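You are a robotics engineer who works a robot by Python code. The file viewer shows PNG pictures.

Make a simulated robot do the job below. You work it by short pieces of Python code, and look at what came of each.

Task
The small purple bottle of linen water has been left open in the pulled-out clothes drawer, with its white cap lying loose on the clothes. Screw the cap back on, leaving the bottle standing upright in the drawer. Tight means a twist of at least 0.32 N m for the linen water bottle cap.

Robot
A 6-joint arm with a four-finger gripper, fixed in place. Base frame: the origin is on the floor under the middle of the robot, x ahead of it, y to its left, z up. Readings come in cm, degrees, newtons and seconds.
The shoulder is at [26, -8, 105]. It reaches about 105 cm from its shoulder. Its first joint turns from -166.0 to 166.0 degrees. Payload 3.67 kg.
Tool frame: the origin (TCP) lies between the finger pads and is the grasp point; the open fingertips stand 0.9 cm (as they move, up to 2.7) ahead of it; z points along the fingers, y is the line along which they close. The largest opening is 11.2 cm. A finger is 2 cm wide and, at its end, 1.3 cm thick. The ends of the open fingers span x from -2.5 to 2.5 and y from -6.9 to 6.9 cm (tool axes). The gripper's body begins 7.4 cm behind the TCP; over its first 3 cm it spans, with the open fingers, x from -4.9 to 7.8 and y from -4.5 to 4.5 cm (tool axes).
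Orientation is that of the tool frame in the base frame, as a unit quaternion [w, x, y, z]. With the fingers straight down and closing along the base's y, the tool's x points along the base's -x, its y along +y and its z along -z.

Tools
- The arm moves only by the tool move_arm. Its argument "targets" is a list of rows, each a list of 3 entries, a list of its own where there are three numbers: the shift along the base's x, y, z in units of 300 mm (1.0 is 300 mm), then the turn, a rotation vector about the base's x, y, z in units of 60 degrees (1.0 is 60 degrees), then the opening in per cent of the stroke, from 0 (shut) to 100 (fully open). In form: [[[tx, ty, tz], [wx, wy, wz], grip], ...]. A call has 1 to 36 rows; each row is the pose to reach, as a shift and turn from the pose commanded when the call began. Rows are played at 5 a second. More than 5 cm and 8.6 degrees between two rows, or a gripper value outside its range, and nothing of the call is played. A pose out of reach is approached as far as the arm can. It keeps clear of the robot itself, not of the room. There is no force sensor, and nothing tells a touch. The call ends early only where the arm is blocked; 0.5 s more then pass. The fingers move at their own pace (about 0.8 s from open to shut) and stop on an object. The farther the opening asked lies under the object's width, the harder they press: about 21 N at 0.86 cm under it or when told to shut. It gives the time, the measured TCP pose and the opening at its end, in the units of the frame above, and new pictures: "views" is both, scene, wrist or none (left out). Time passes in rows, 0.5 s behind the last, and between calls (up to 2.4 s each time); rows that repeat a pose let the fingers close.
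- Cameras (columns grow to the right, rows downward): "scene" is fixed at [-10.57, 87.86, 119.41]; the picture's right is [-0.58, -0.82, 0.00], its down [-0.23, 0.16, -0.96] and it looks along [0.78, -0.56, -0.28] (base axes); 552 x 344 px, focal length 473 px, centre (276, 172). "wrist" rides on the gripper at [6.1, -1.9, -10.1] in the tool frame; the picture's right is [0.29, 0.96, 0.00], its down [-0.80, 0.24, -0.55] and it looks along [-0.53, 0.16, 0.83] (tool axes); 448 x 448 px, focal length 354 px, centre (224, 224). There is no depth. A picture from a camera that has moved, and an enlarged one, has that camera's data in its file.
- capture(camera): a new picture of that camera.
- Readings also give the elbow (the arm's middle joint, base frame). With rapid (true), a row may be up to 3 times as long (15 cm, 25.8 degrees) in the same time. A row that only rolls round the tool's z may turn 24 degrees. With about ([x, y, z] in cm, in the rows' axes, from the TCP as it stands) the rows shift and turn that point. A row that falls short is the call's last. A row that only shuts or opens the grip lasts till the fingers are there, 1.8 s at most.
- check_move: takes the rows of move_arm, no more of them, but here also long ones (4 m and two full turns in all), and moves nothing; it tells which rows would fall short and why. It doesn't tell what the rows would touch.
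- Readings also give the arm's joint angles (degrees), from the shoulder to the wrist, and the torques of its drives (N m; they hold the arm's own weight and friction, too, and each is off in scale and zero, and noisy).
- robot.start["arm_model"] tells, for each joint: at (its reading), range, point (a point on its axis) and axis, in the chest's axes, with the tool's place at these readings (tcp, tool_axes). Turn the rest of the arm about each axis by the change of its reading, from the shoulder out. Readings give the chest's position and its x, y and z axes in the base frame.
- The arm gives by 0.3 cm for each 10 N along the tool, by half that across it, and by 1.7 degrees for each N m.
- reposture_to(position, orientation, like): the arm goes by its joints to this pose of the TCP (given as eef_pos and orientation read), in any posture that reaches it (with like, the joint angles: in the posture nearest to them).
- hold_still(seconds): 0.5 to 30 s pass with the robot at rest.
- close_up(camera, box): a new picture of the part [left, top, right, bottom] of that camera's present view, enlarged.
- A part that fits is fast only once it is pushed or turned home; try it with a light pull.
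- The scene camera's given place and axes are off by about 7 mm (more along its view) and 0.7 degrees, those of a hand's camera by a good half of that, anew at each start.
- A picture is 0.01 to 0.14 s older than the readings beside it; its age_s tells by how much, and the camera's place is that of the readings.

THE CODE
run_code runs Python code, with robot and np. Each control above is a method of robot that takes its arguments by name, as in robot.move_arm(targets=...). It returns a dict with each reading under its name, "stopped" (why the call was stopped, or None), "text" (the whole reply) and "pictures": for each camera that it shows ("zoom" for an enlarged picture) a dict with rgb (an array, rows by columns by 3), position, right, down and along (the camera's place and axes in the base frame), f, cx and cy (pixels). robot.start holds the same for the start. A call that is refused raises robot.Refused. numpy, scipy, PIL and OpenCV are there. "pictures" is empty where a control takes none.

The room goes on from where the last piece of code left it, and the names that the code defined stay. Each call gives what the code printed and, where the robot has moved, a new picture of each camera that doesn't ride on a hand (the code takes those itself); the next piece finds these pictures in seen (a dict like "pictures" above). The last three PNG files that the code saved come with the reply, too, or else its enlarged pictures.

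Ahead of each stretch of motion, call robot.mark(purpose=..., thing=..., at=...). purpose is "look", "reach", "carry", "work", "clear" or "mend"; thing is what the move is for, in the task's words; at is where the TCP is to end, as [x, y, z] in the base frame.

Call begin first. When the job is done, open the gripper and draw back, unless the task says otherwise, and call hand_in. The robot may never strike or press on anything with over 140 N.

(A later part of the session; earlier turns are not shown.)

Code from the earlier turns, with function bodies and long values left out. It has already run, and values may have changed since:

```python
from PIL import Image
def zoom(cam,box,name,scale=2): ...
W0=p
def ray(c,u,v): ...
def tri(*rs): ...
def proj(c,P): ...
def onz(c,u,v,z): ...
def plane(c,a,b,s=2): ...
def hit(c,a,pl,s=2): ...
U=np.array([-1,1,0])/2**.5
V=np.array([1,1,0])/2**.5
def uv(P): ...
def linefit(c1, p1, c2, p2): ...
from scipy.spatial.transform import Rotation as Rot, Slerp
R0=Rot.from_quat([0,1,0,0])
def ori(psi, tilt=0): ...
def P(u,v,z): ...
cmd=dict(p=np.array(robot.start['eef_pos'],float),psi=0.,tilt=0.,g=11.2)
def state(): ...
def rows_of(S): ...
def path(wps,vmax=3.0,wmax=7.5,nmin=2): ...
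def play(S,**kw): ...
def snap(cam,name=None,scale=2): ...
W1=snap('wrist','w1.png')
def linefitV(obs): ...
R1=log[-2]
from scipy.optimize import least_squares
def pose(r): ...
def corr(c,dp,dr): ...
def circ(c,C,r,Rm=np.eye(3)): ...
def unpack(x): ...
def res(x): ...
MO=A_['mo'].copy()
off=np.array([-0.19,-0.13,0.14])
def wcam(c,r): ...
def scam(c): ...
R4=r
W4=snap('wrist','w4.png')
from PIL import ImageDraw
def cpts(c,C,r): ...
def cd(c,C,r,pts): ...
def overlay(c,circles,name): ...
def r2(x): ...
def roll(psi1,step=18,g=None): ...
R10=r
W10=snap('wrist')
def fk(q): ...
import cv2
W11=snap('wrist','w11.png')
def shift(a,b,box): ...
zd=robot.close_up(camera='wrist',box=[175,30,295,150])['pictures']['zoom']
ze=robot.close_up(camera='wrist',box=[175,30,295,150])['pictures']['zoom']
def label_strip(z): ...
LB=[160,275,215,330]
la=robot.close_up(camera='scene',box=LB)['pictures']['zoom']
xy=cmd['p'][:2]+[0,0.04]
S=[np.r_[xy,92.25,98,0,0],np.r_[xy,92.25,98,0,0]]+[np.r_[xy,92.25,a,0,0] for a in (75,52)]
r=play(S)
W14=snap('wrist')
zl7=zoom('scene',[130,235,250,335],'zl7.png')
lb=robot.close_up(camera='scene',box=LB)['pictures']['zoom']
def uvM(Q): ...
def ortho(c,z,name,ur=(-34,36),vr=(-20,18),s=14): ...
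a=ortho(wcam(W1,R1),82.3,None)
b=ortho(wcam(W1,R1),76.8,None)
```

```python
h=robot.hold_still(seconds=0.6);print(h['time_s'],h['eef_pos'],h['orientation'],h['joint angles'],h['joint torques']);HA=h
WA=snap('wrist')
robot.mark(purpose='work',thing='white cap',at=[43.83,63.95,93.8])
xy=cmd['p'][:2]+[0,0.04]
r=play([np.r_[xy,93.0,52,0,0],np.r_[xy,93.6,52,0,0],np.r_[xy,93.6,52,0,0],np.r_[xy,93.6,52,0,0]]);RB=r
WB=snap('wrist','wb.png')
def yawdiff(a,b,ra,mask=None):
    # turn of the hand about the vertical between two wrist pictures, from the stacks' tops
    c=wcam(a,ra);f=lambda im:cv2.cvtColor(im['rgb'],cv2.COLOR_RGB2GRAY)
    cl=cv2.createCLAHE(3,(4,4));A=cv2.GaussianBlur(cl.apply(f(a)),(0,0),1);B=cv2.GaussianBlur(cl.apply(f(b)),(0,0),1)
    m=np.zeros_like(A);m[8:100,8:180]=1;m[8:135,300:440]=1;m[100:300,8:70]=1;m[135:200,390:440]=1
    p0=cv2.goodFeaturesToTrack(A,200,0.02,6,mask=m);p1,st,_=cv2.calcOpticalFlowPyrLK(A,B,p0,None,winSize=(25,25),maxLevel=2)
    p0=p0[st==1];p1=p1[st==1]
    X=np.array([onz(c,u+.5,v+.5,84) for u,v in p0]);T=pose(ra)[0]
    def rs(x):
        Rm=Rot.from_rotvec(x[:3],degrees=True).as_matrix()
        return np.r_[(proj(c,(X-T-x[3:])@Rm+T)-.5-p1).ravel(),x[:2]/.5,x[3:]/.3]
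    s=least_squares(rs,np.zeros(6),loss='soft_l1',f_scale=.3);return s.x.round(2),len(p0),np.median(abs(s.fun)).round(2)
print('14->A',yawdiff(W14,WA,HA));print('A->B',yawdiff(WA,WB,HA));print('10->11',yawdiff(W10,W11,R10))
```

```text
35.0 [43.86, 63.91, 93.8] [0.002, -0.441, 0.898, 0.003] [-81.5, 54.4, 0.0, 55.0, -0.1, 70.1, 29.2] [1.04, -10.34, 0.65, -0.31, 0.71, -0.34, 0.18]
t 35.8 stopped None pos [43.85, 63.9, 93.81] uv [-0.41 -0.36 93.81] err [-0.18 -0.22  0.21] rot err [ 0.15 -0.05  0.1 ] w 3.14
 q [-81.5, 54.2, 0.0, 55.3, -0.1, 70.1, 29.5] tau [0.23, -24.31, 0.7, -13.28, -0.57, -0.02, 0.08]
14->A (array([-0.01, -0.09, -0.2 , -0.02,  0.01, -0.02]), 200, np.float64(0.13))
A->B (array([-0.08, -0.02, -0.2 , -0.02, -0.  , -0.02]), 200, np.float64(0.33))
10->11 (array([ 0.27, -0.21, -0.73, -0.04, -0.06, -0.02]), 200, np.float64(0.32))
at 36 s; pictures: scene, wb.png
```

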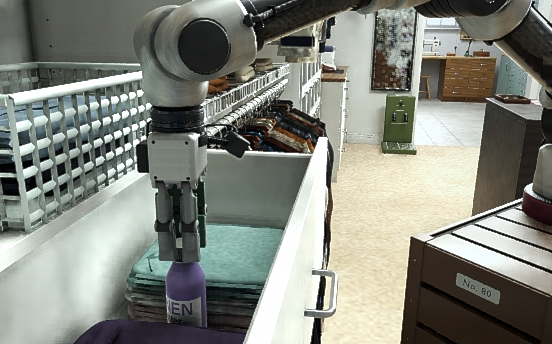

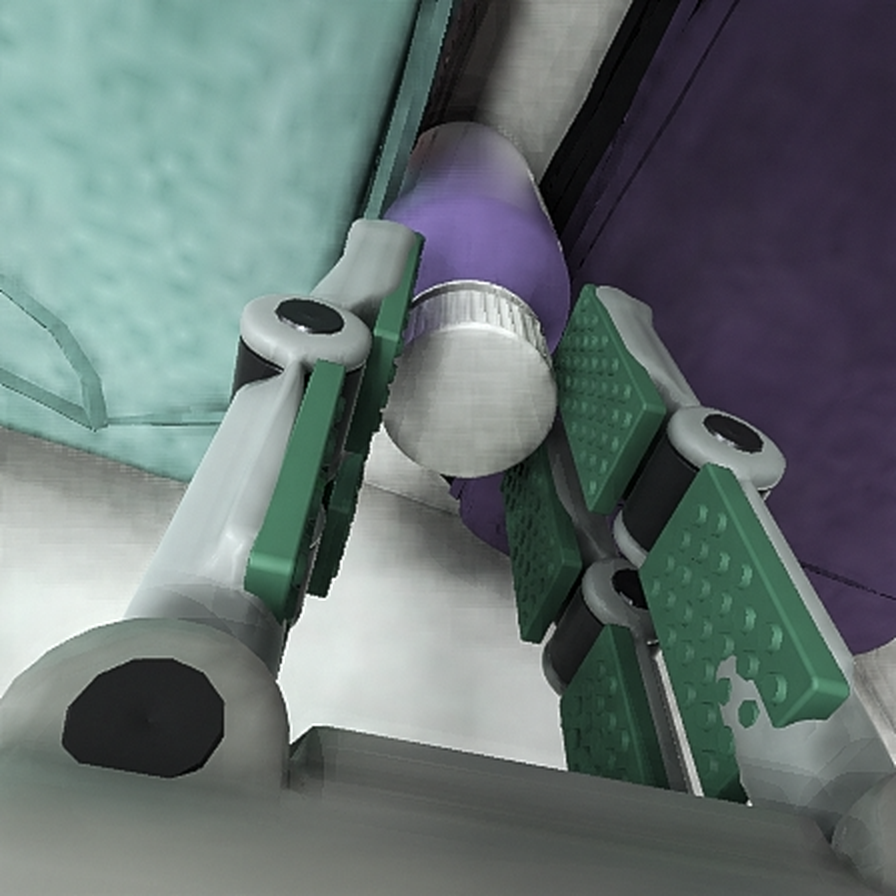

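```python
def ori(psi,tilt=0):  # now: lean of the tool's top toward the drawer's front
    return Rot.from_rotvec(-U*tilt,degrees=True)*Rot.from_euler('z',psi,degrees=True)*R0
P_up=cmd['p'].copy()
piv=np.r_[P_up[:2],76.6]-2.4*V
def leanpos(t,push=0): return piv+Rot.from_rotvec(-U*t,degrees=True).apply(P_up-piv)-[0,0,push]
S=[np.r_[leanpos(t,pu),52,t,0] for t,pu in [(1.2,0),(3.5,0),(6,0.1),(7.6,0.4),(8,0.8)]]
S+=[np.r_[leanpos(8,0.85),a,8,0] for a in (51,48,44,41,40,40)]
print(leanpos(8)-P_up,robot.check_move(targets=rows_of(S))['text'])
robot.mark(purpose='work',thing='white cap',at=[float(x) for x in leanpos(8)+off])
r=play(S);R15=r
W15=snap('wrist','w15.png')
z15b=zoom('wrist',[140,90,310,260],'z15b.png')
zl8=zoom('scene',[130,235,250,335],'zl8.png')
```

```text
[-1.68948977 -1.68948977  0.16857261] every row is in reach
t 38.1 stopped None pos [42.16, 62.43, 93.99] uv [-0.25 -2.6  93.99] err [-0.18 -0.    1.07] rot err [-0.29 -0.46  0.43] w 3.14
 q [-84.4, 46.8, 0.0, 71.5, -6.8, 55.8, 47.6] tau [0.57, -14.22, -0.08, -4.93, 0.9, -0.33, 0.2]
at 38 s; pictures: scene, w15.png, z15b.png, zl8.png
```

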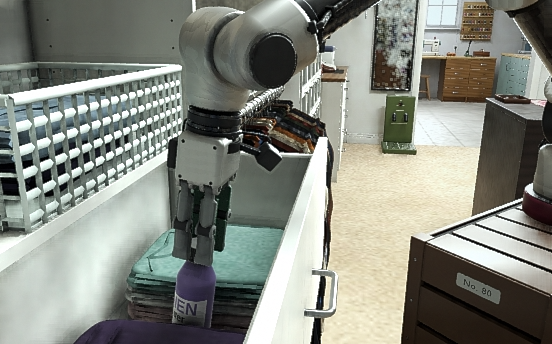

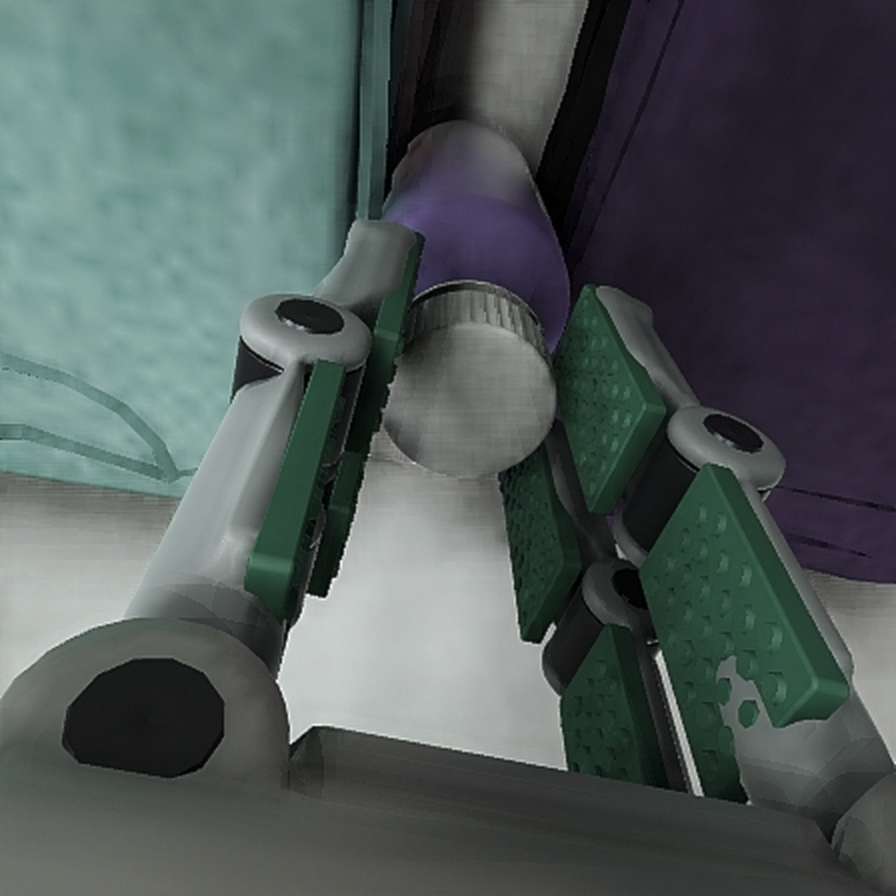

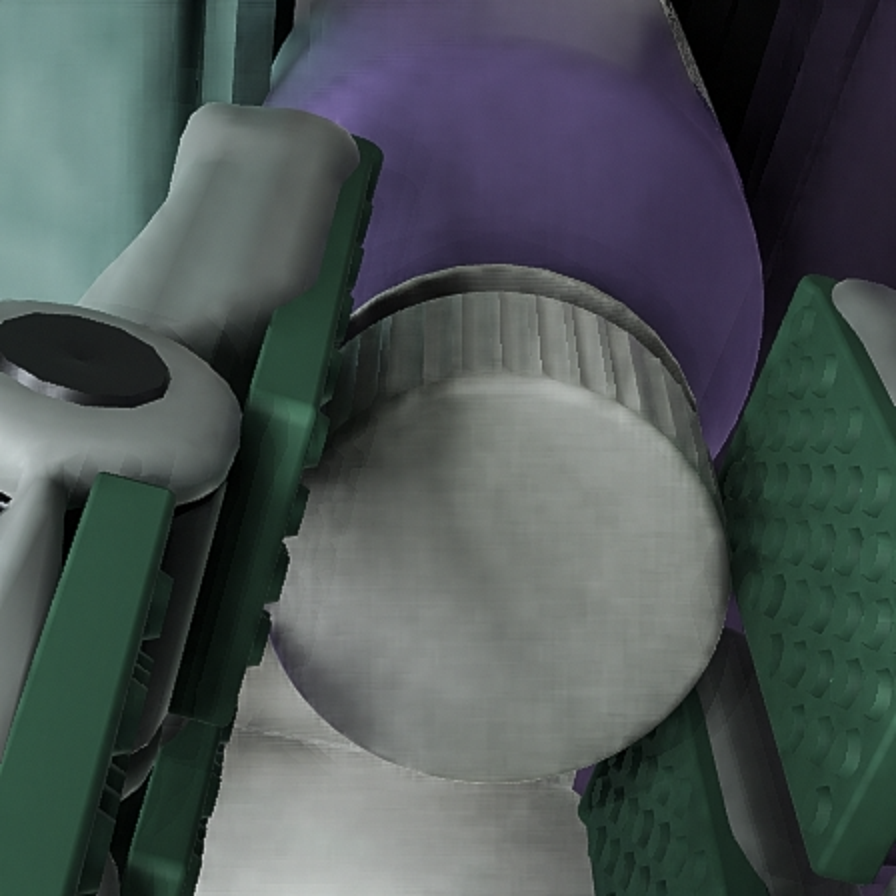

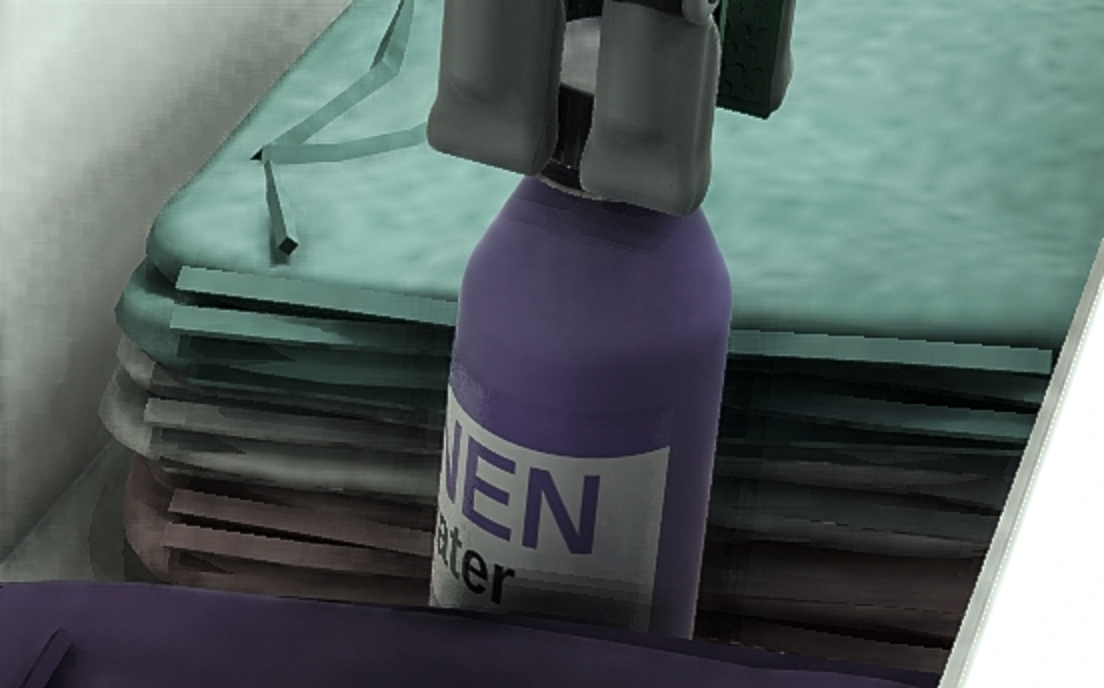

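```python
def label_angle(z,r,pts,sil,Rb=2.57):
    c=scam(z);T,Mx=pose(r);az=Mx[:,2]
    # axis: through the tool's axis at the cap, foot shifted across the view to fit the outline
    top=T+2*az;side=np.cross(az,top-c['position']);side/=np.linalg.norm(side)
    def axis(x):
        a=top+side*x[0];b=top+15*az+side*x[1];d=(b-a)/np.linalg.norm(b-a);return a,d
    def rs(x):
        a,d=axis(x);o=[]
        for q in sil:
            p_,e=ray(c,q[0]/2,q[1]/2);n=np.cross(e,d);n/=np.linalg.norm(n);o.append(abs((p_-a)@n)-x[2])
        return np.r_[o,x[0]*.1]
    s=least_squares(rs,[0,0,Rb]);a,d=axis(s.x);out=[]
    for q in pts:
        p_,e=ray(c,q[0]/2,q[1]/2);w=p_-a;w-=d*(w@d);e2=e-d*(e@d)
        t=(-(w@e2)-np.sqrt((w@e2)**2-(e2@e2)*(w@w-s.x[2]**2)))/(e2@e2);k=w+t*e2
        out.append(np.degrees(np.arctan2(k@Mx[:,1],k@Mx[:,0])))
    return np.round(out,1),s.x.round(2)
print(label_angle(zl7,HA,[(627,423),(567,466),(485,472),(426,462)],[(384,320),(397,595),(657,300),(668,620)]))
print(label_angle(zl8,R15,[(669,447),(600,476),(517,462),(468,441)],[(457,310),(430,595),(730,320),(695,625)]))
zf=zoom('wrist',[175,30,295,150],'zf.png')
z15a=zoom('scene',[150,225,242,335],'z15a.png')
```

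```text
(array([ 30.1,  60.3,  94. , 122.4]), array([-0.01,  0.03,  2.64]))
(array([ 30.7,  60.7,  95.7, 123.6]), array([0.16, 0.29, 2.64]))
at 38 s; pictures: zf.png, z15a.png
```

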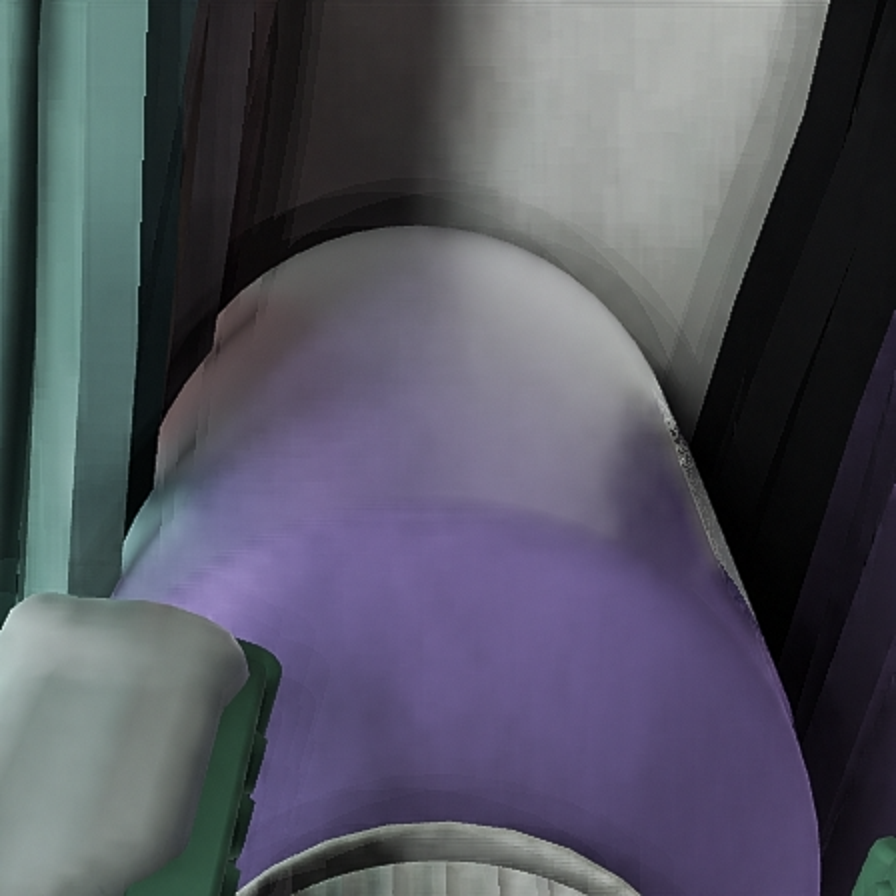

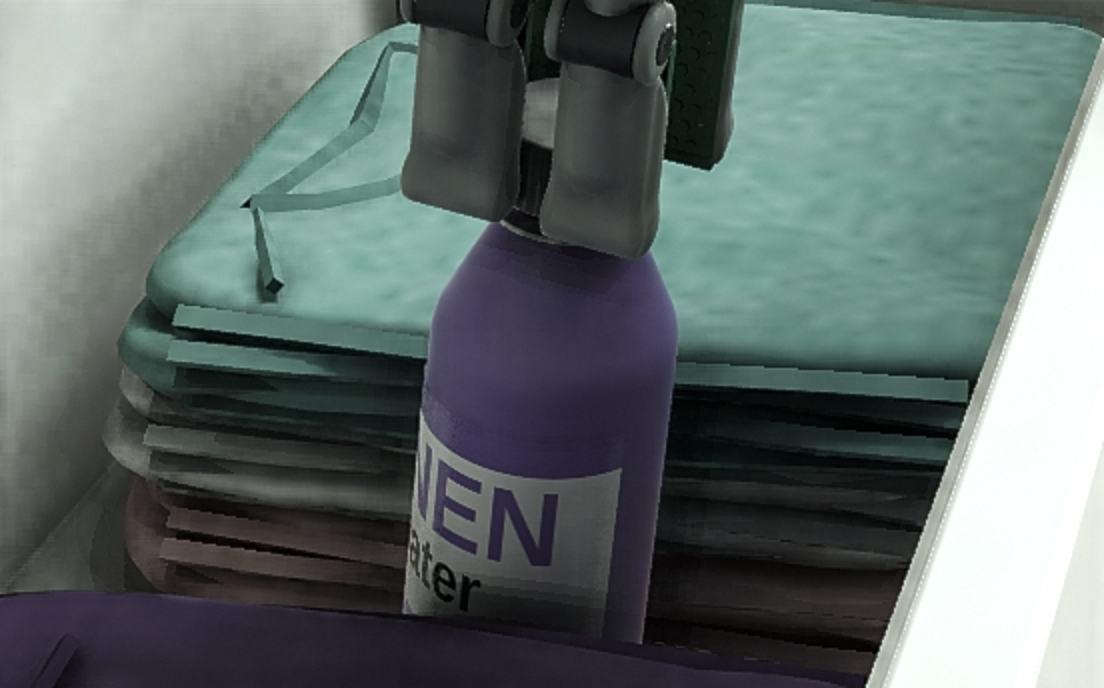

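```python
S=[np.r_[leanpos(8,0.9),a,8,0] for a in (38,34,30,26,24,24)]
r=play(S);R16=r
W16=snap('wrist','w16.png')
z16b=zoom('wrist',[140,90,310,260],'z16b.png')
zl9=zoom('scene',[130,235,250,335],'zl9.png')
print('stack',shift(zl8,zl9,(60,70,170,190)),shift(zl8,zl9,(400,150,490,250)),'drawer',shift(zl8,zl9,(480,180,530,300)))
```

```text
t 39.4 stopped None pos [42.16, 62.34, 93.91] uv [-0.32 -2.66 93.91] err [-0.18 -0.09  1.04] rot err [ 0.14 -0.28  0.53] w 3.14
 q [-84.4, 46.5, 0.0, 72.0, -6.6, 55.3, 63.3] tau [0.33, -14.01, 0.13, -5.21, 0.93, -0.19, 0.18]
stack [ 0.1  -0.04  1.  ] [ 0.39 -0.05  1.  ] drawer [-0.   -0.04  1.  ]
at 39 s; pictures: scene, w16.png, z16b.png, zl9.png
```

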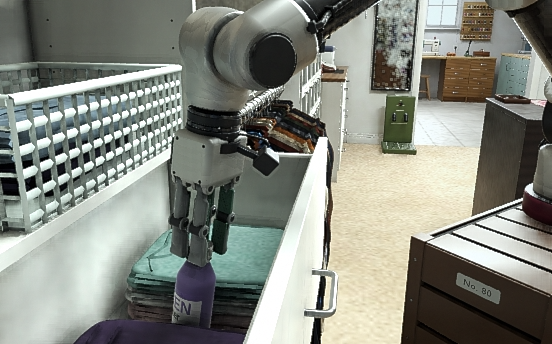

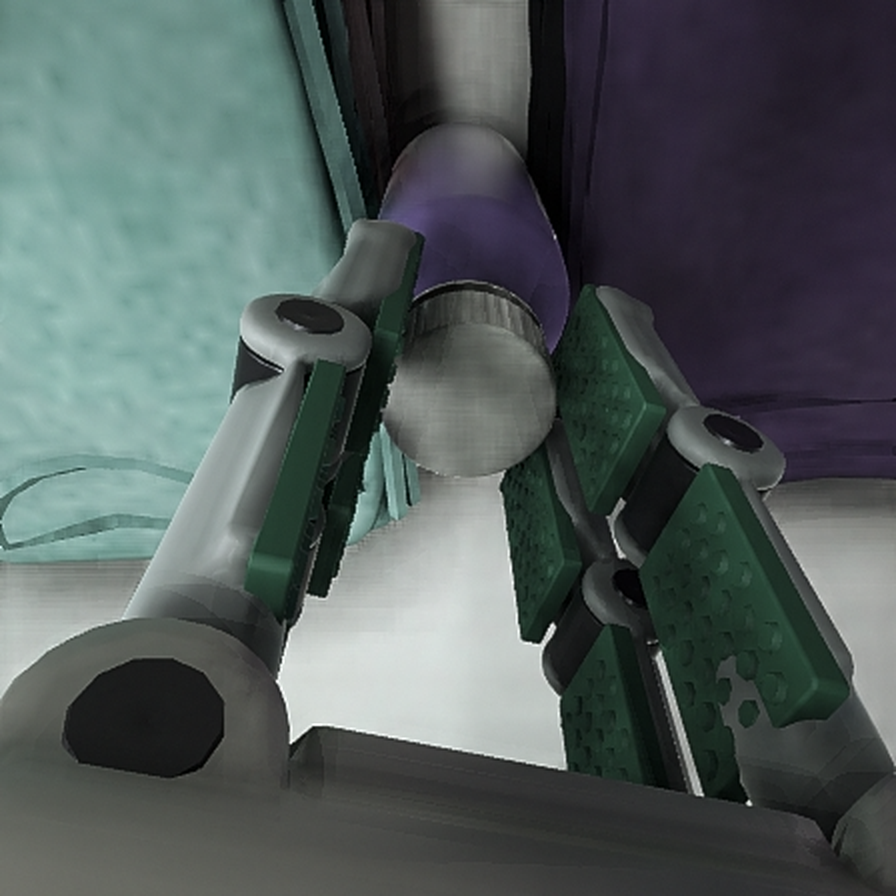

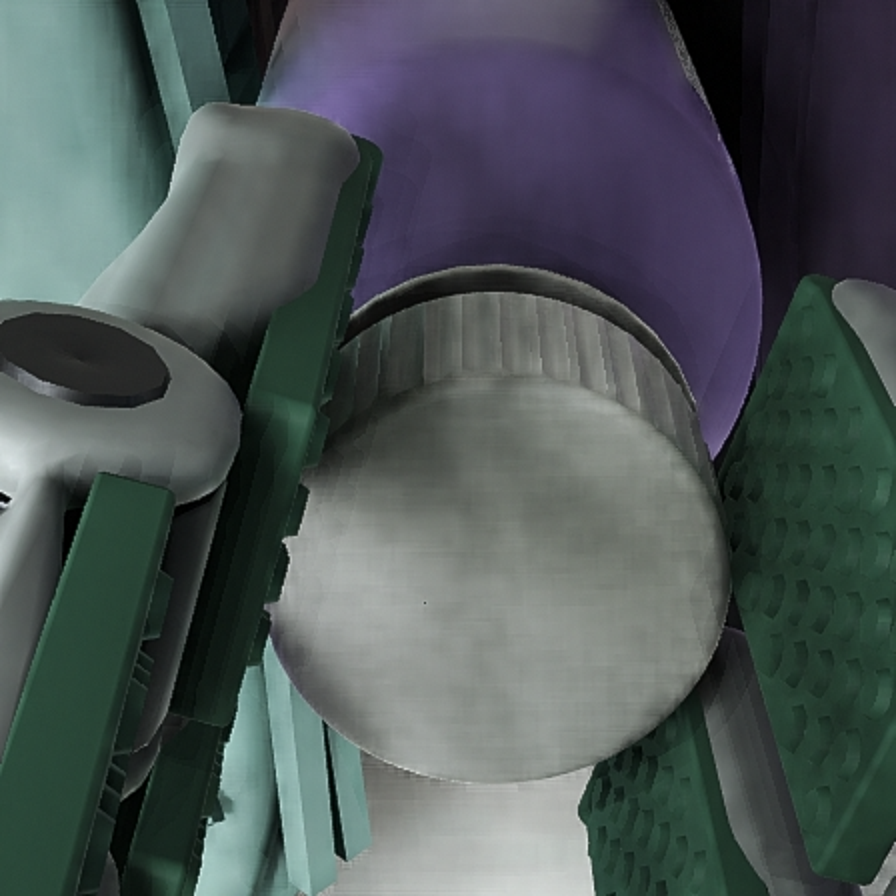

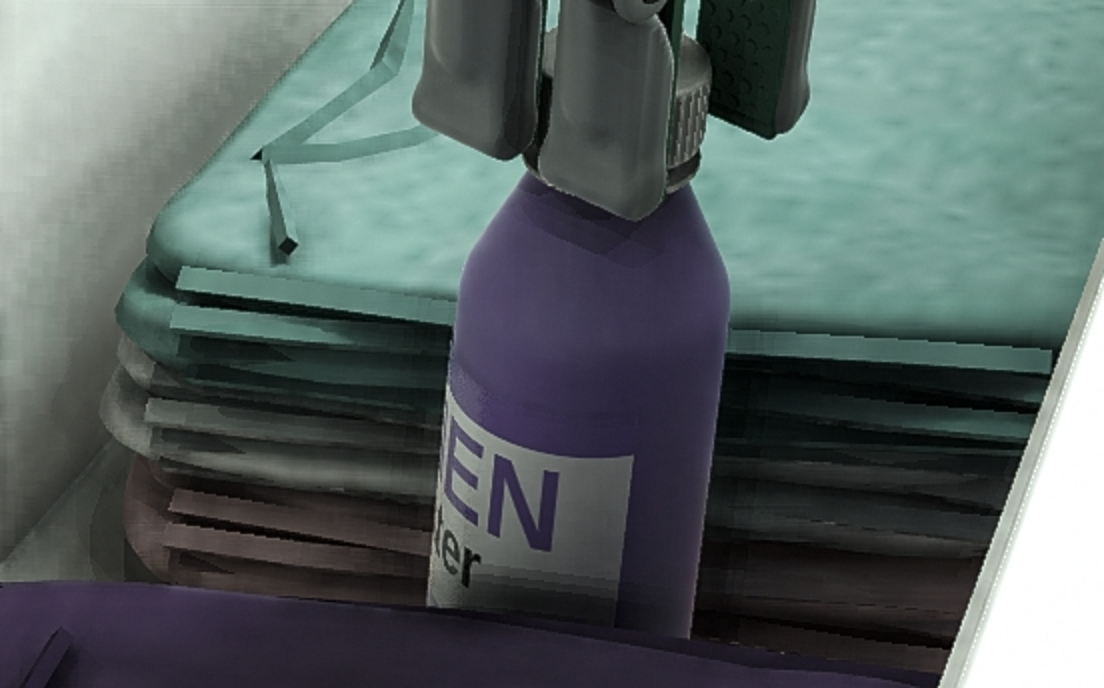

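```python
print('label',label_angle(zl9,R16,[(633,457),(559,473),(488,452)],[(455,310),(427,595),(729,320),(692,625)]))
b0=leanpos(8)
onst=np.r_[(P_up+8*U-2.2*V)[:2],98.8]
robot.mark(purpose='carry',thing='linen water bottle',at=[float(x) for x in onst+off+[0,0,.4]])
S=path([(b0+[0,0,1.2],24,7,0),(b0+[0,0,4.5],24,2.5,0),(np.r_[(b0+0.6*U)[:2],100.9],24,0,0),(np.r_[(b0+5*U)[:2],101.2],24,0,0),(np.r_[onst[:2],100.4],24,0,0),(onst,24,0,0)],vmax=1.7,wmax=4)
print(len(S),robot.check_move(targets=rows_of(S))['text']);print(np.round([np.r_[uvM(s[:3]+off),s[4]] for s in S],1))
r=play(S);R17=r
W17=snap('wrist','w17.png')
z17b=zoom('wrist',[140,90,310,260],'z17b.png')
z17=zoom('scene',[60,195,240,344],'z17.png')
```

```text
label (array([30.8, 60.7, 93.4]), array([0.08, 0.22, 2.64]))
13 every row is in reach
[[ -0.   -2.4  93.4   7.9]
 [ -0.   -2.4  94.6   7.4]
 [ -0.   -2.4  96.1   5.9]
 [ -0.   -2.4  97.7   3.4]
 [  0.   -2.4  99.4   1.5]
 [  0.5  -2.4 101.    0. ]
 [  1.4  -2.4 101.2   0. ]
 [  3.2  -2.4 101.3   0. ]
 [  5.   -2.4 101.3   0. ]
 [  6.9  -2.3 101.1   0. ]
 [  8.   -2.2 100.5   0. ]
 [  8.   -2.2  99.4   0. ]
 [  8.   -2.2  98.9   0. ]]
t 42.5 stopped None pos [36.67, 68.06, 99.11] uv [ 7.61 -2.5  99.11] err [-0.15 -0.16  0.31] rot err [-0.2  -0.16  0.01] w 3.14
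 q [-87.4, 59.2, 0.0, 37.4, -0.1, 83.5, 63.4] tau [1.39, -27.08, 0.94, -18.0, -1.11, -0.04, 0.13]
at 43 s; pictures: scene, w17.png, z17b.png, z17.png
```

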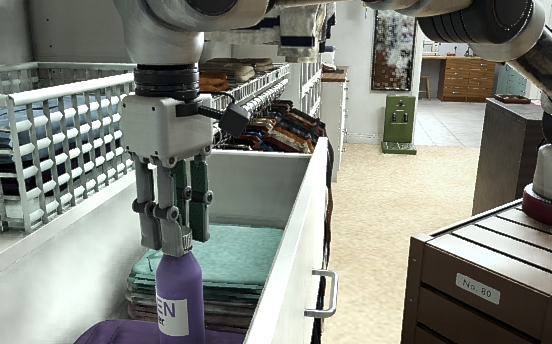

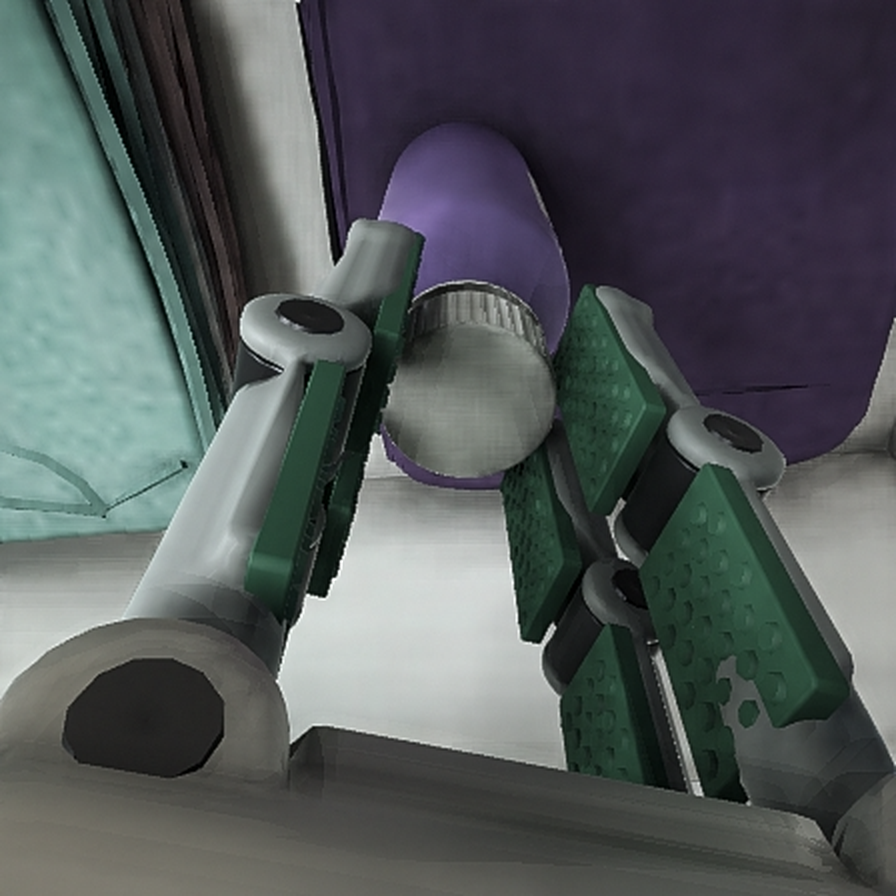

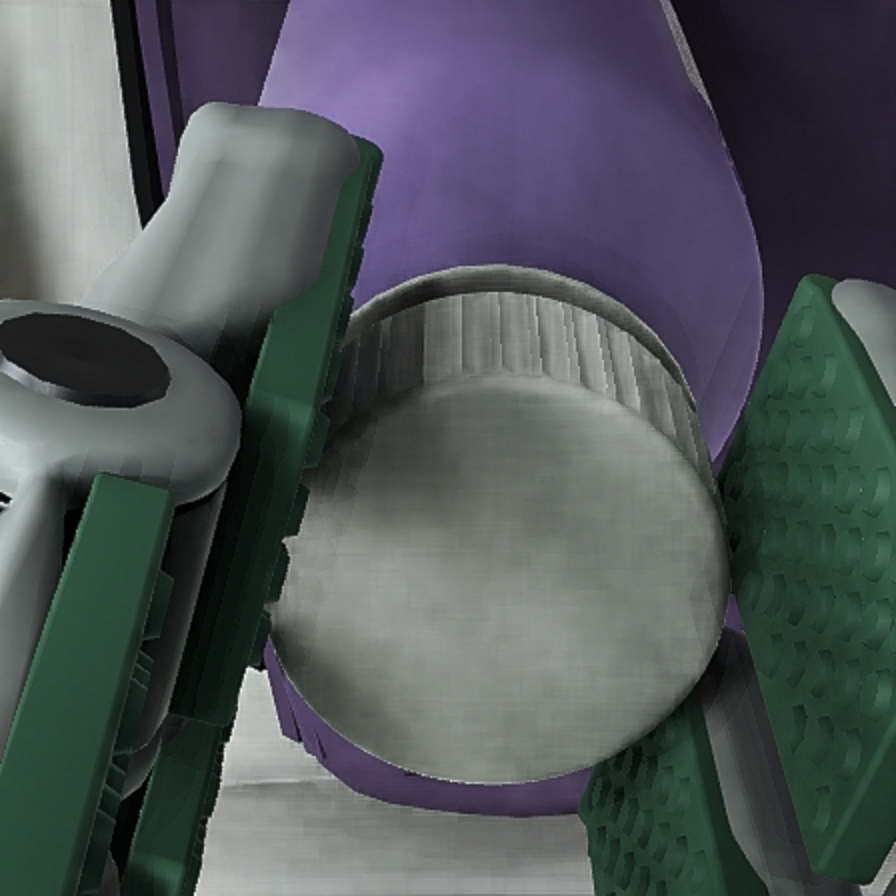

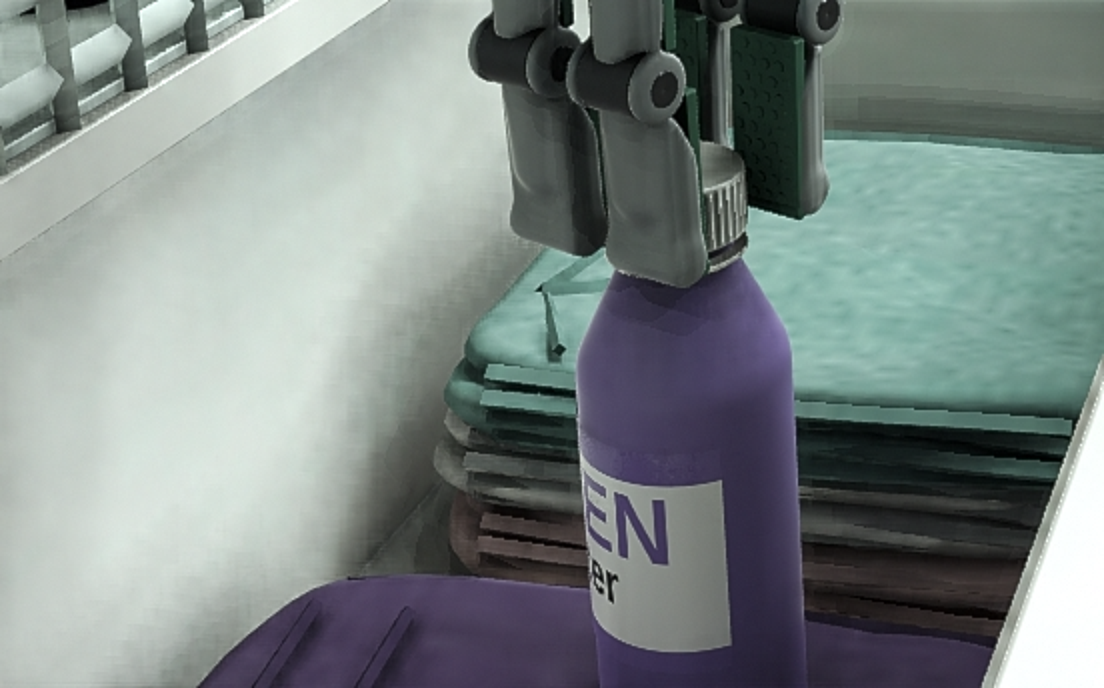

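```python
robot.mark(purpose='work',thing='white cap',at=[36.65,68.05,98.7])
xy=cmd['p'][:2]+[0,-0.05]
r=play([np.r_[xy,z,24,0,0] for z in (98.4,98.0,97.7)])
e=r['eef_pos'][2]-cmd['p'][2]
if e>0.55:
    zc_=r['eef_pos'][2]-1.2
    S=[np.r_[xy,zc_,a,0,0] for a in (24,22,18,13,8,5,4,4)]
    r=play(S)
R18=r
W18=snap('wrist','w18.png')
z18b=zoom('wrist',[140,90,310,260],'z18b.png')
z18=zoom('scene',[60,195,240,344],'z18.png')
```

```text
t 43.4 stopped None pos [36.6, 67.94, 98.87] uv [ 7.58 -2.63 98.87] err [-0.22 -0.23  1.17] rot err [ 0.2   0.16 -0.1 ] w 3.14
 q [-87.2, 59.0, 0.0, 38.1, 0.0, 82.7, 63.3] tau [1.59, -18.0, 0.52, -7.91, -0.21, -0.67, 0.07]
t 45.1 stopped None pos [36.65, 68.11, 98.87] uv [ 7.66 -2.48 98.87] err [-0.17 -0.06  1.2 ] rot err [0.34 0.01 0.47] w 3.14
 q [-87.3, 59.2, 0.0, 37.9, -0.1, 82.6, 82.9] tau [-0.42, -17.25, 0.59, -7.49, 0.33, -0.67, 0.24]
at 45 s; pictures: scene, w18.png, z18b.png, z18.png
```

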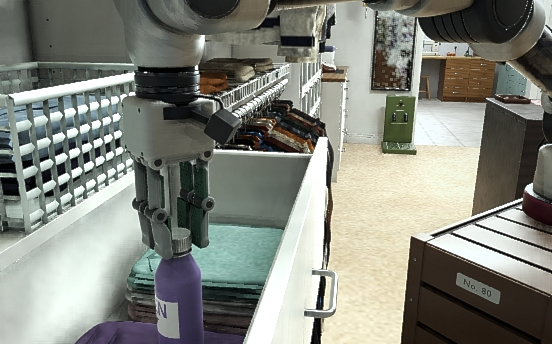

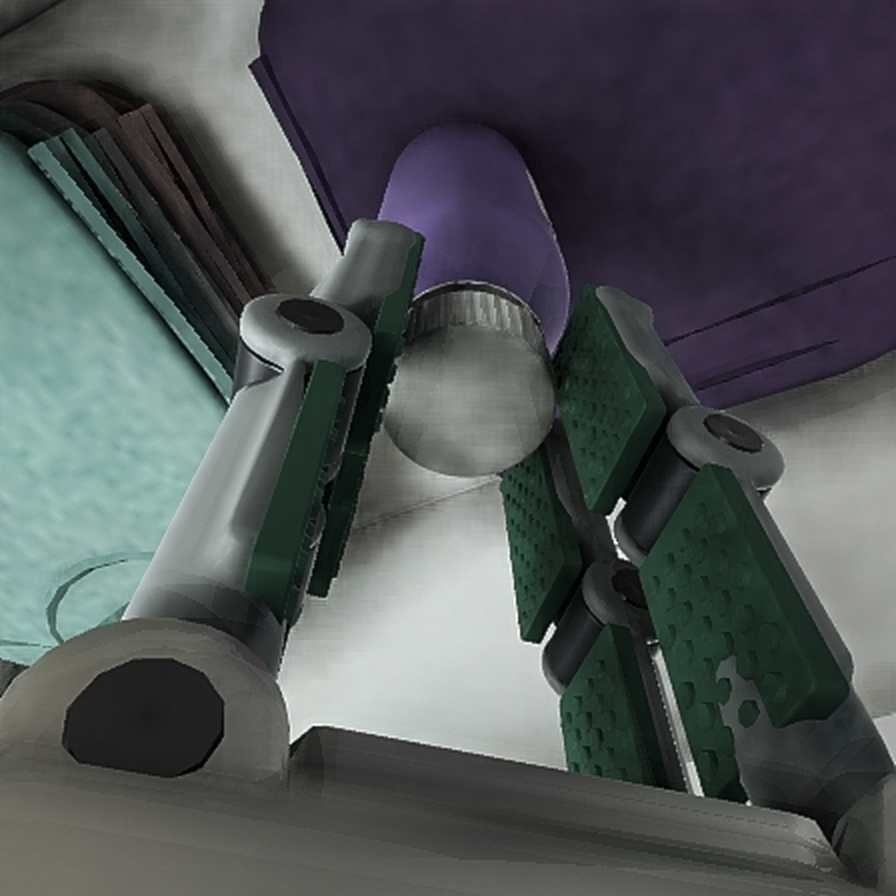

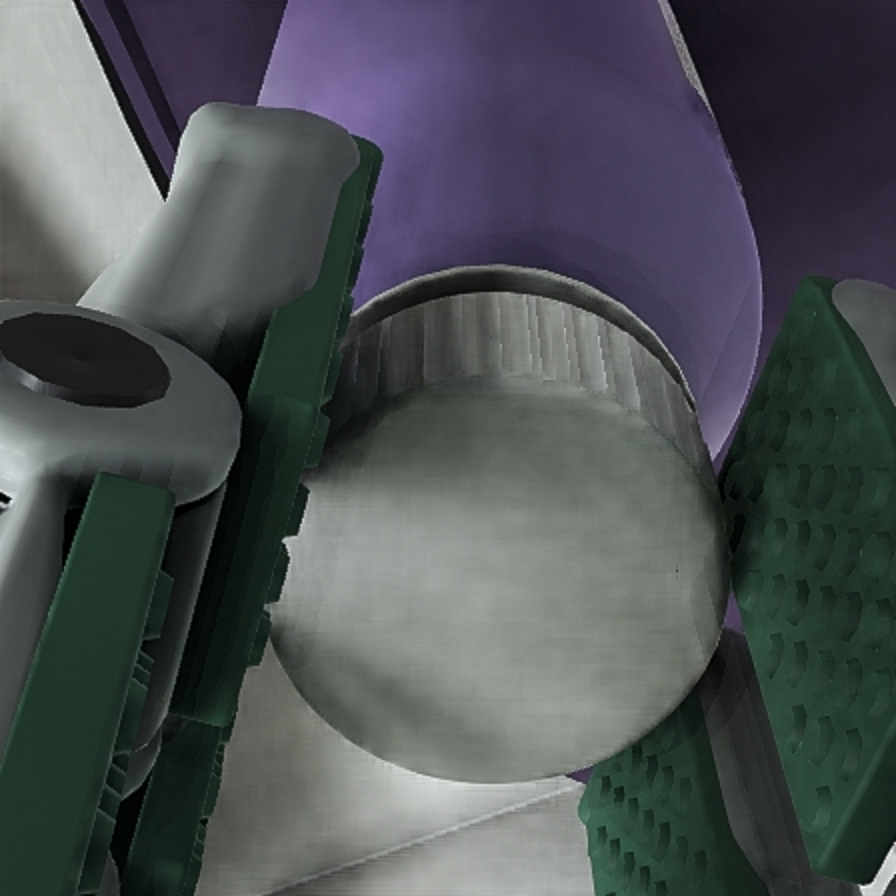

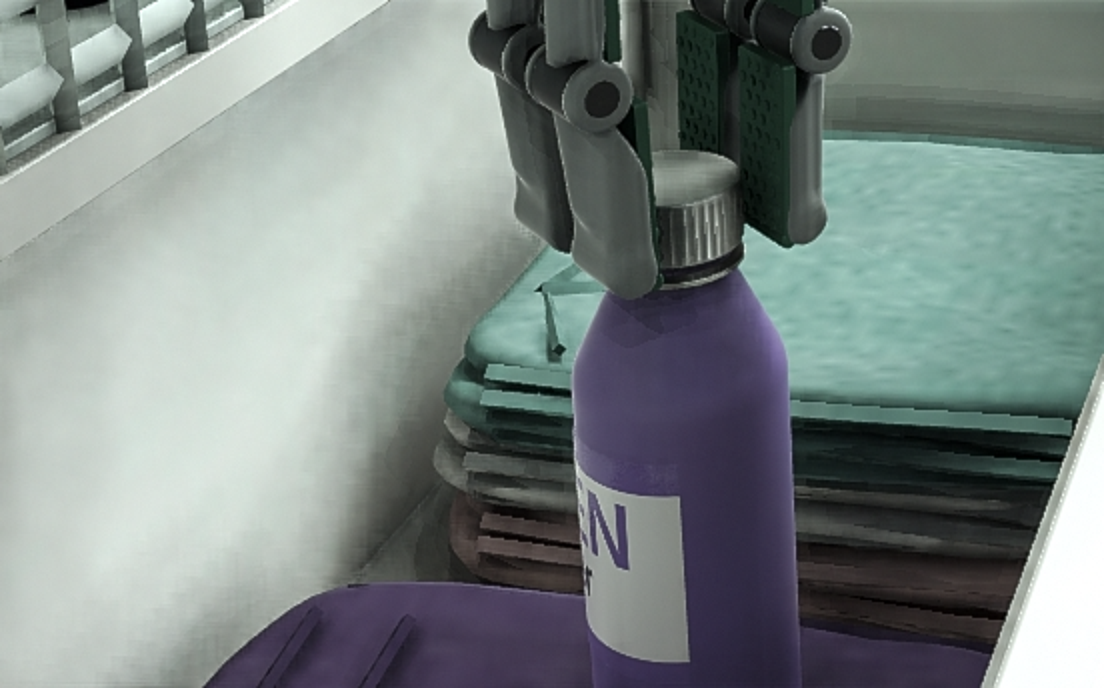

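```python
print('label',label_angle(z17,R17,[(722,481),(663,502)],[(577,380),(597,660),(792,360),(806,660)]),label_angle(z18,R18,[(680,497),(624,507)],[(572,390),(591,660),(788,370),(800,660)]))
robot.mark(purpose='work',thing='white cap',at=[36.65,68.08,101.3])
xy=cmd['p'][:2]+[0,0.03]
r=play([np.r_[xy,98.3,4,0,0],np.r_[xy,98.85,4,0,0],np.r_[xy,98.85,4,0,0]]);R19=r
W19=snap('wrist');print('spring',yawdiff(W18,W19,R18))
S=[np.r_[xy,98.85,4,0,4.6]]+[np.r_[xy,z,a,0,g] for z,a,g in [(99.5,8,4.6),(100.6,16,4.6),(101.4,24,4.6),(101.6,32,2.0),(101.6,39,0),(101.5,44,0),(101.3,45,0),(101.3,45,0)]]
r=play(S);R20=r
W20=snap('wrist','w20.png')
z20=zoom('scene',[120,205,230,275],'z20.png')
```

```text
label (array([31.3, 62.4]), array([0.09, 0.17, 2.63])) (array([31.1, 62.1]), array([0.04, 0.18, 2.63]))
t 46.0 stopped None pos [36.51, 68.03, 99.07] uv [ 7.7  -2.63 99.07] err [-0.31 -0.17  0.22] rot err [0.23 0.12 0.24] w 3.14
 q [-87.3, 58.8, 0.0, 38.0, 0.1, 82.8, 83.1] tau [0.73, -29.14, 0.32, -18.19, -1.11, -0.08, 0.14]
spring (array([-0.45,  0.15, -0.36, -0.03,  0.06,  0.16]), 134, np.float64(0.17))
t 48.6 stopped None pos [36.48, 68.02, 101.43] uv [  7.72  -2.66 101.43] err [-0.34 -0.18  0.13] rot err [ 0.12  0.3  -0.18] w 0.0
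 q [-87.2, 59.2, 0.0, 33.6, 0.2, 86.9, 42.4] tau [1.17, -27.2, 0.55, -17.01, -0.85, -0.11, 0.11]
at 49 s; pictures: scene, w20.png, z20.png
```

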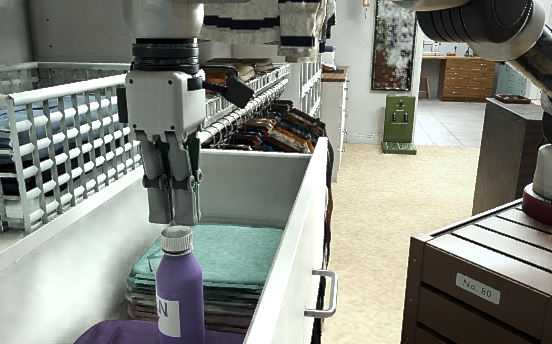

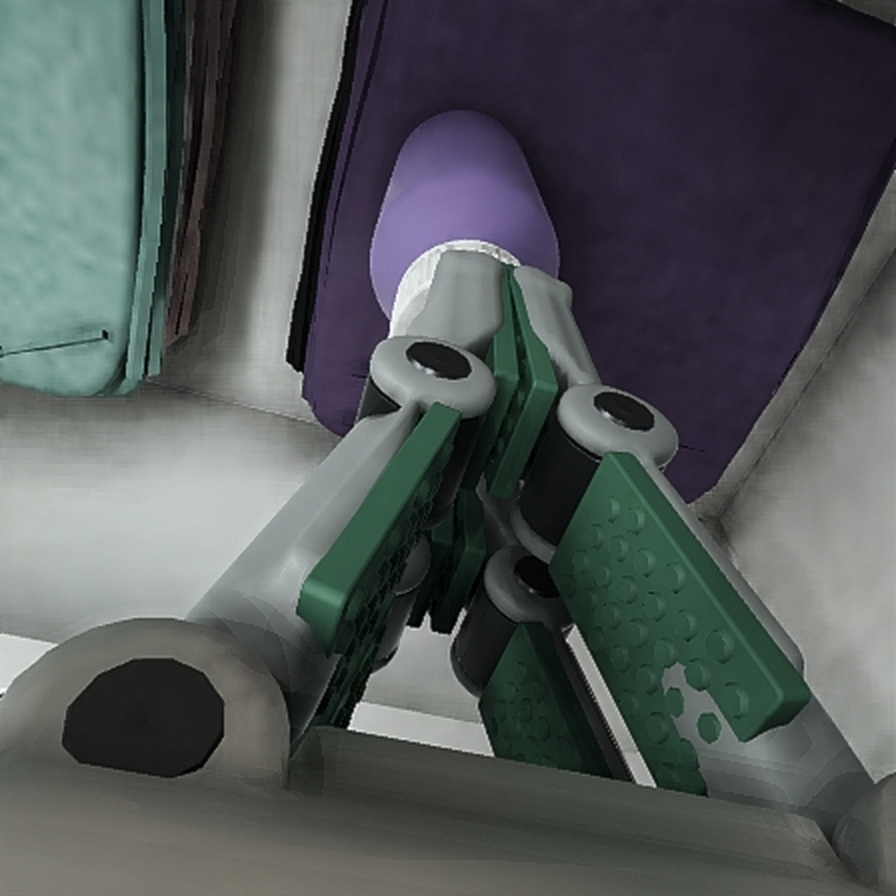

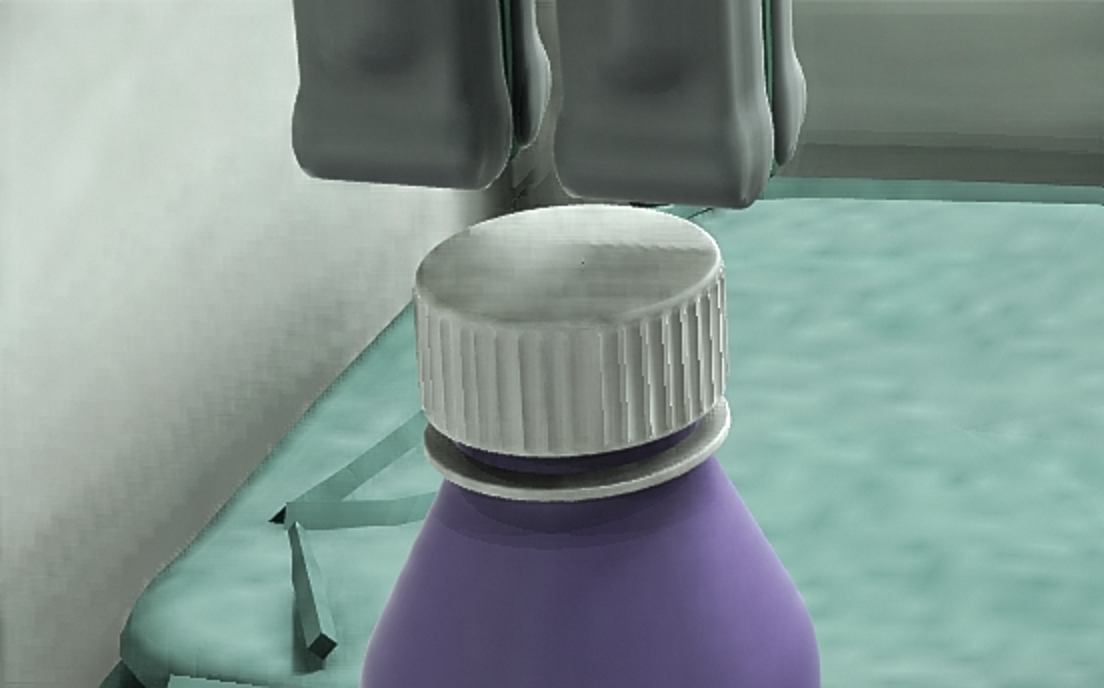

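```python
z20b=zoom('wrist',[170,45,300,175],'z20b.png')
cw=wcam(z20b,R20);cs=scam(z20);p20,M20=pose(R20)
sc_=z20b['f']/W20['f']
def w2z(u,v): return ((u/2-170)*sc_*2,(v/2-45)*sc_*2)
def r3(x):
    o=[circ(cs,x,1.66)[:3]-[414,724,204]]
    b=circ(cw,x-[0,0,5.05],2.63);o.append([( (b[0]+b[1])/2-(w2z(370,0)[0]+w2z(559,0)[0])/2)/2])
    b=circ(cw,x-[0,0,1.9],1.69);o.append([(b[2]-w2z(0,239)[1])/3])
    return np.concatenate(o)
f=least_squares(r3,np.r_[p20[:2],97.6]);C20=f.x;print(C20,f.fun.round(1),'rel tips',C20-(p20+M20@[0,0,2.6]))
overlay(cw,[(C20-[0,0,1.9],1.69,'red'),(C20-[0,0,1.58],1.7,'blue'),(C20-[0,0,5.05],2.63,'yellow'),(C20-[0,0,15.2],2.5,'yellow')],'o1.png')
overlay(cs,[(C20,1.66,'red'),(p20+M20@[0,0,2.6],2.5,'yellow')],'o2.png')
```

```text
[36.25396291 68.06607837 97.73431126] [ 5.7 -2.4  1.   0.2  5.9] rel tips [-0.21245076  0.04042521 -1.09573039]
at 49 s; pictures: z20b.png, o1.png, o2.png
```

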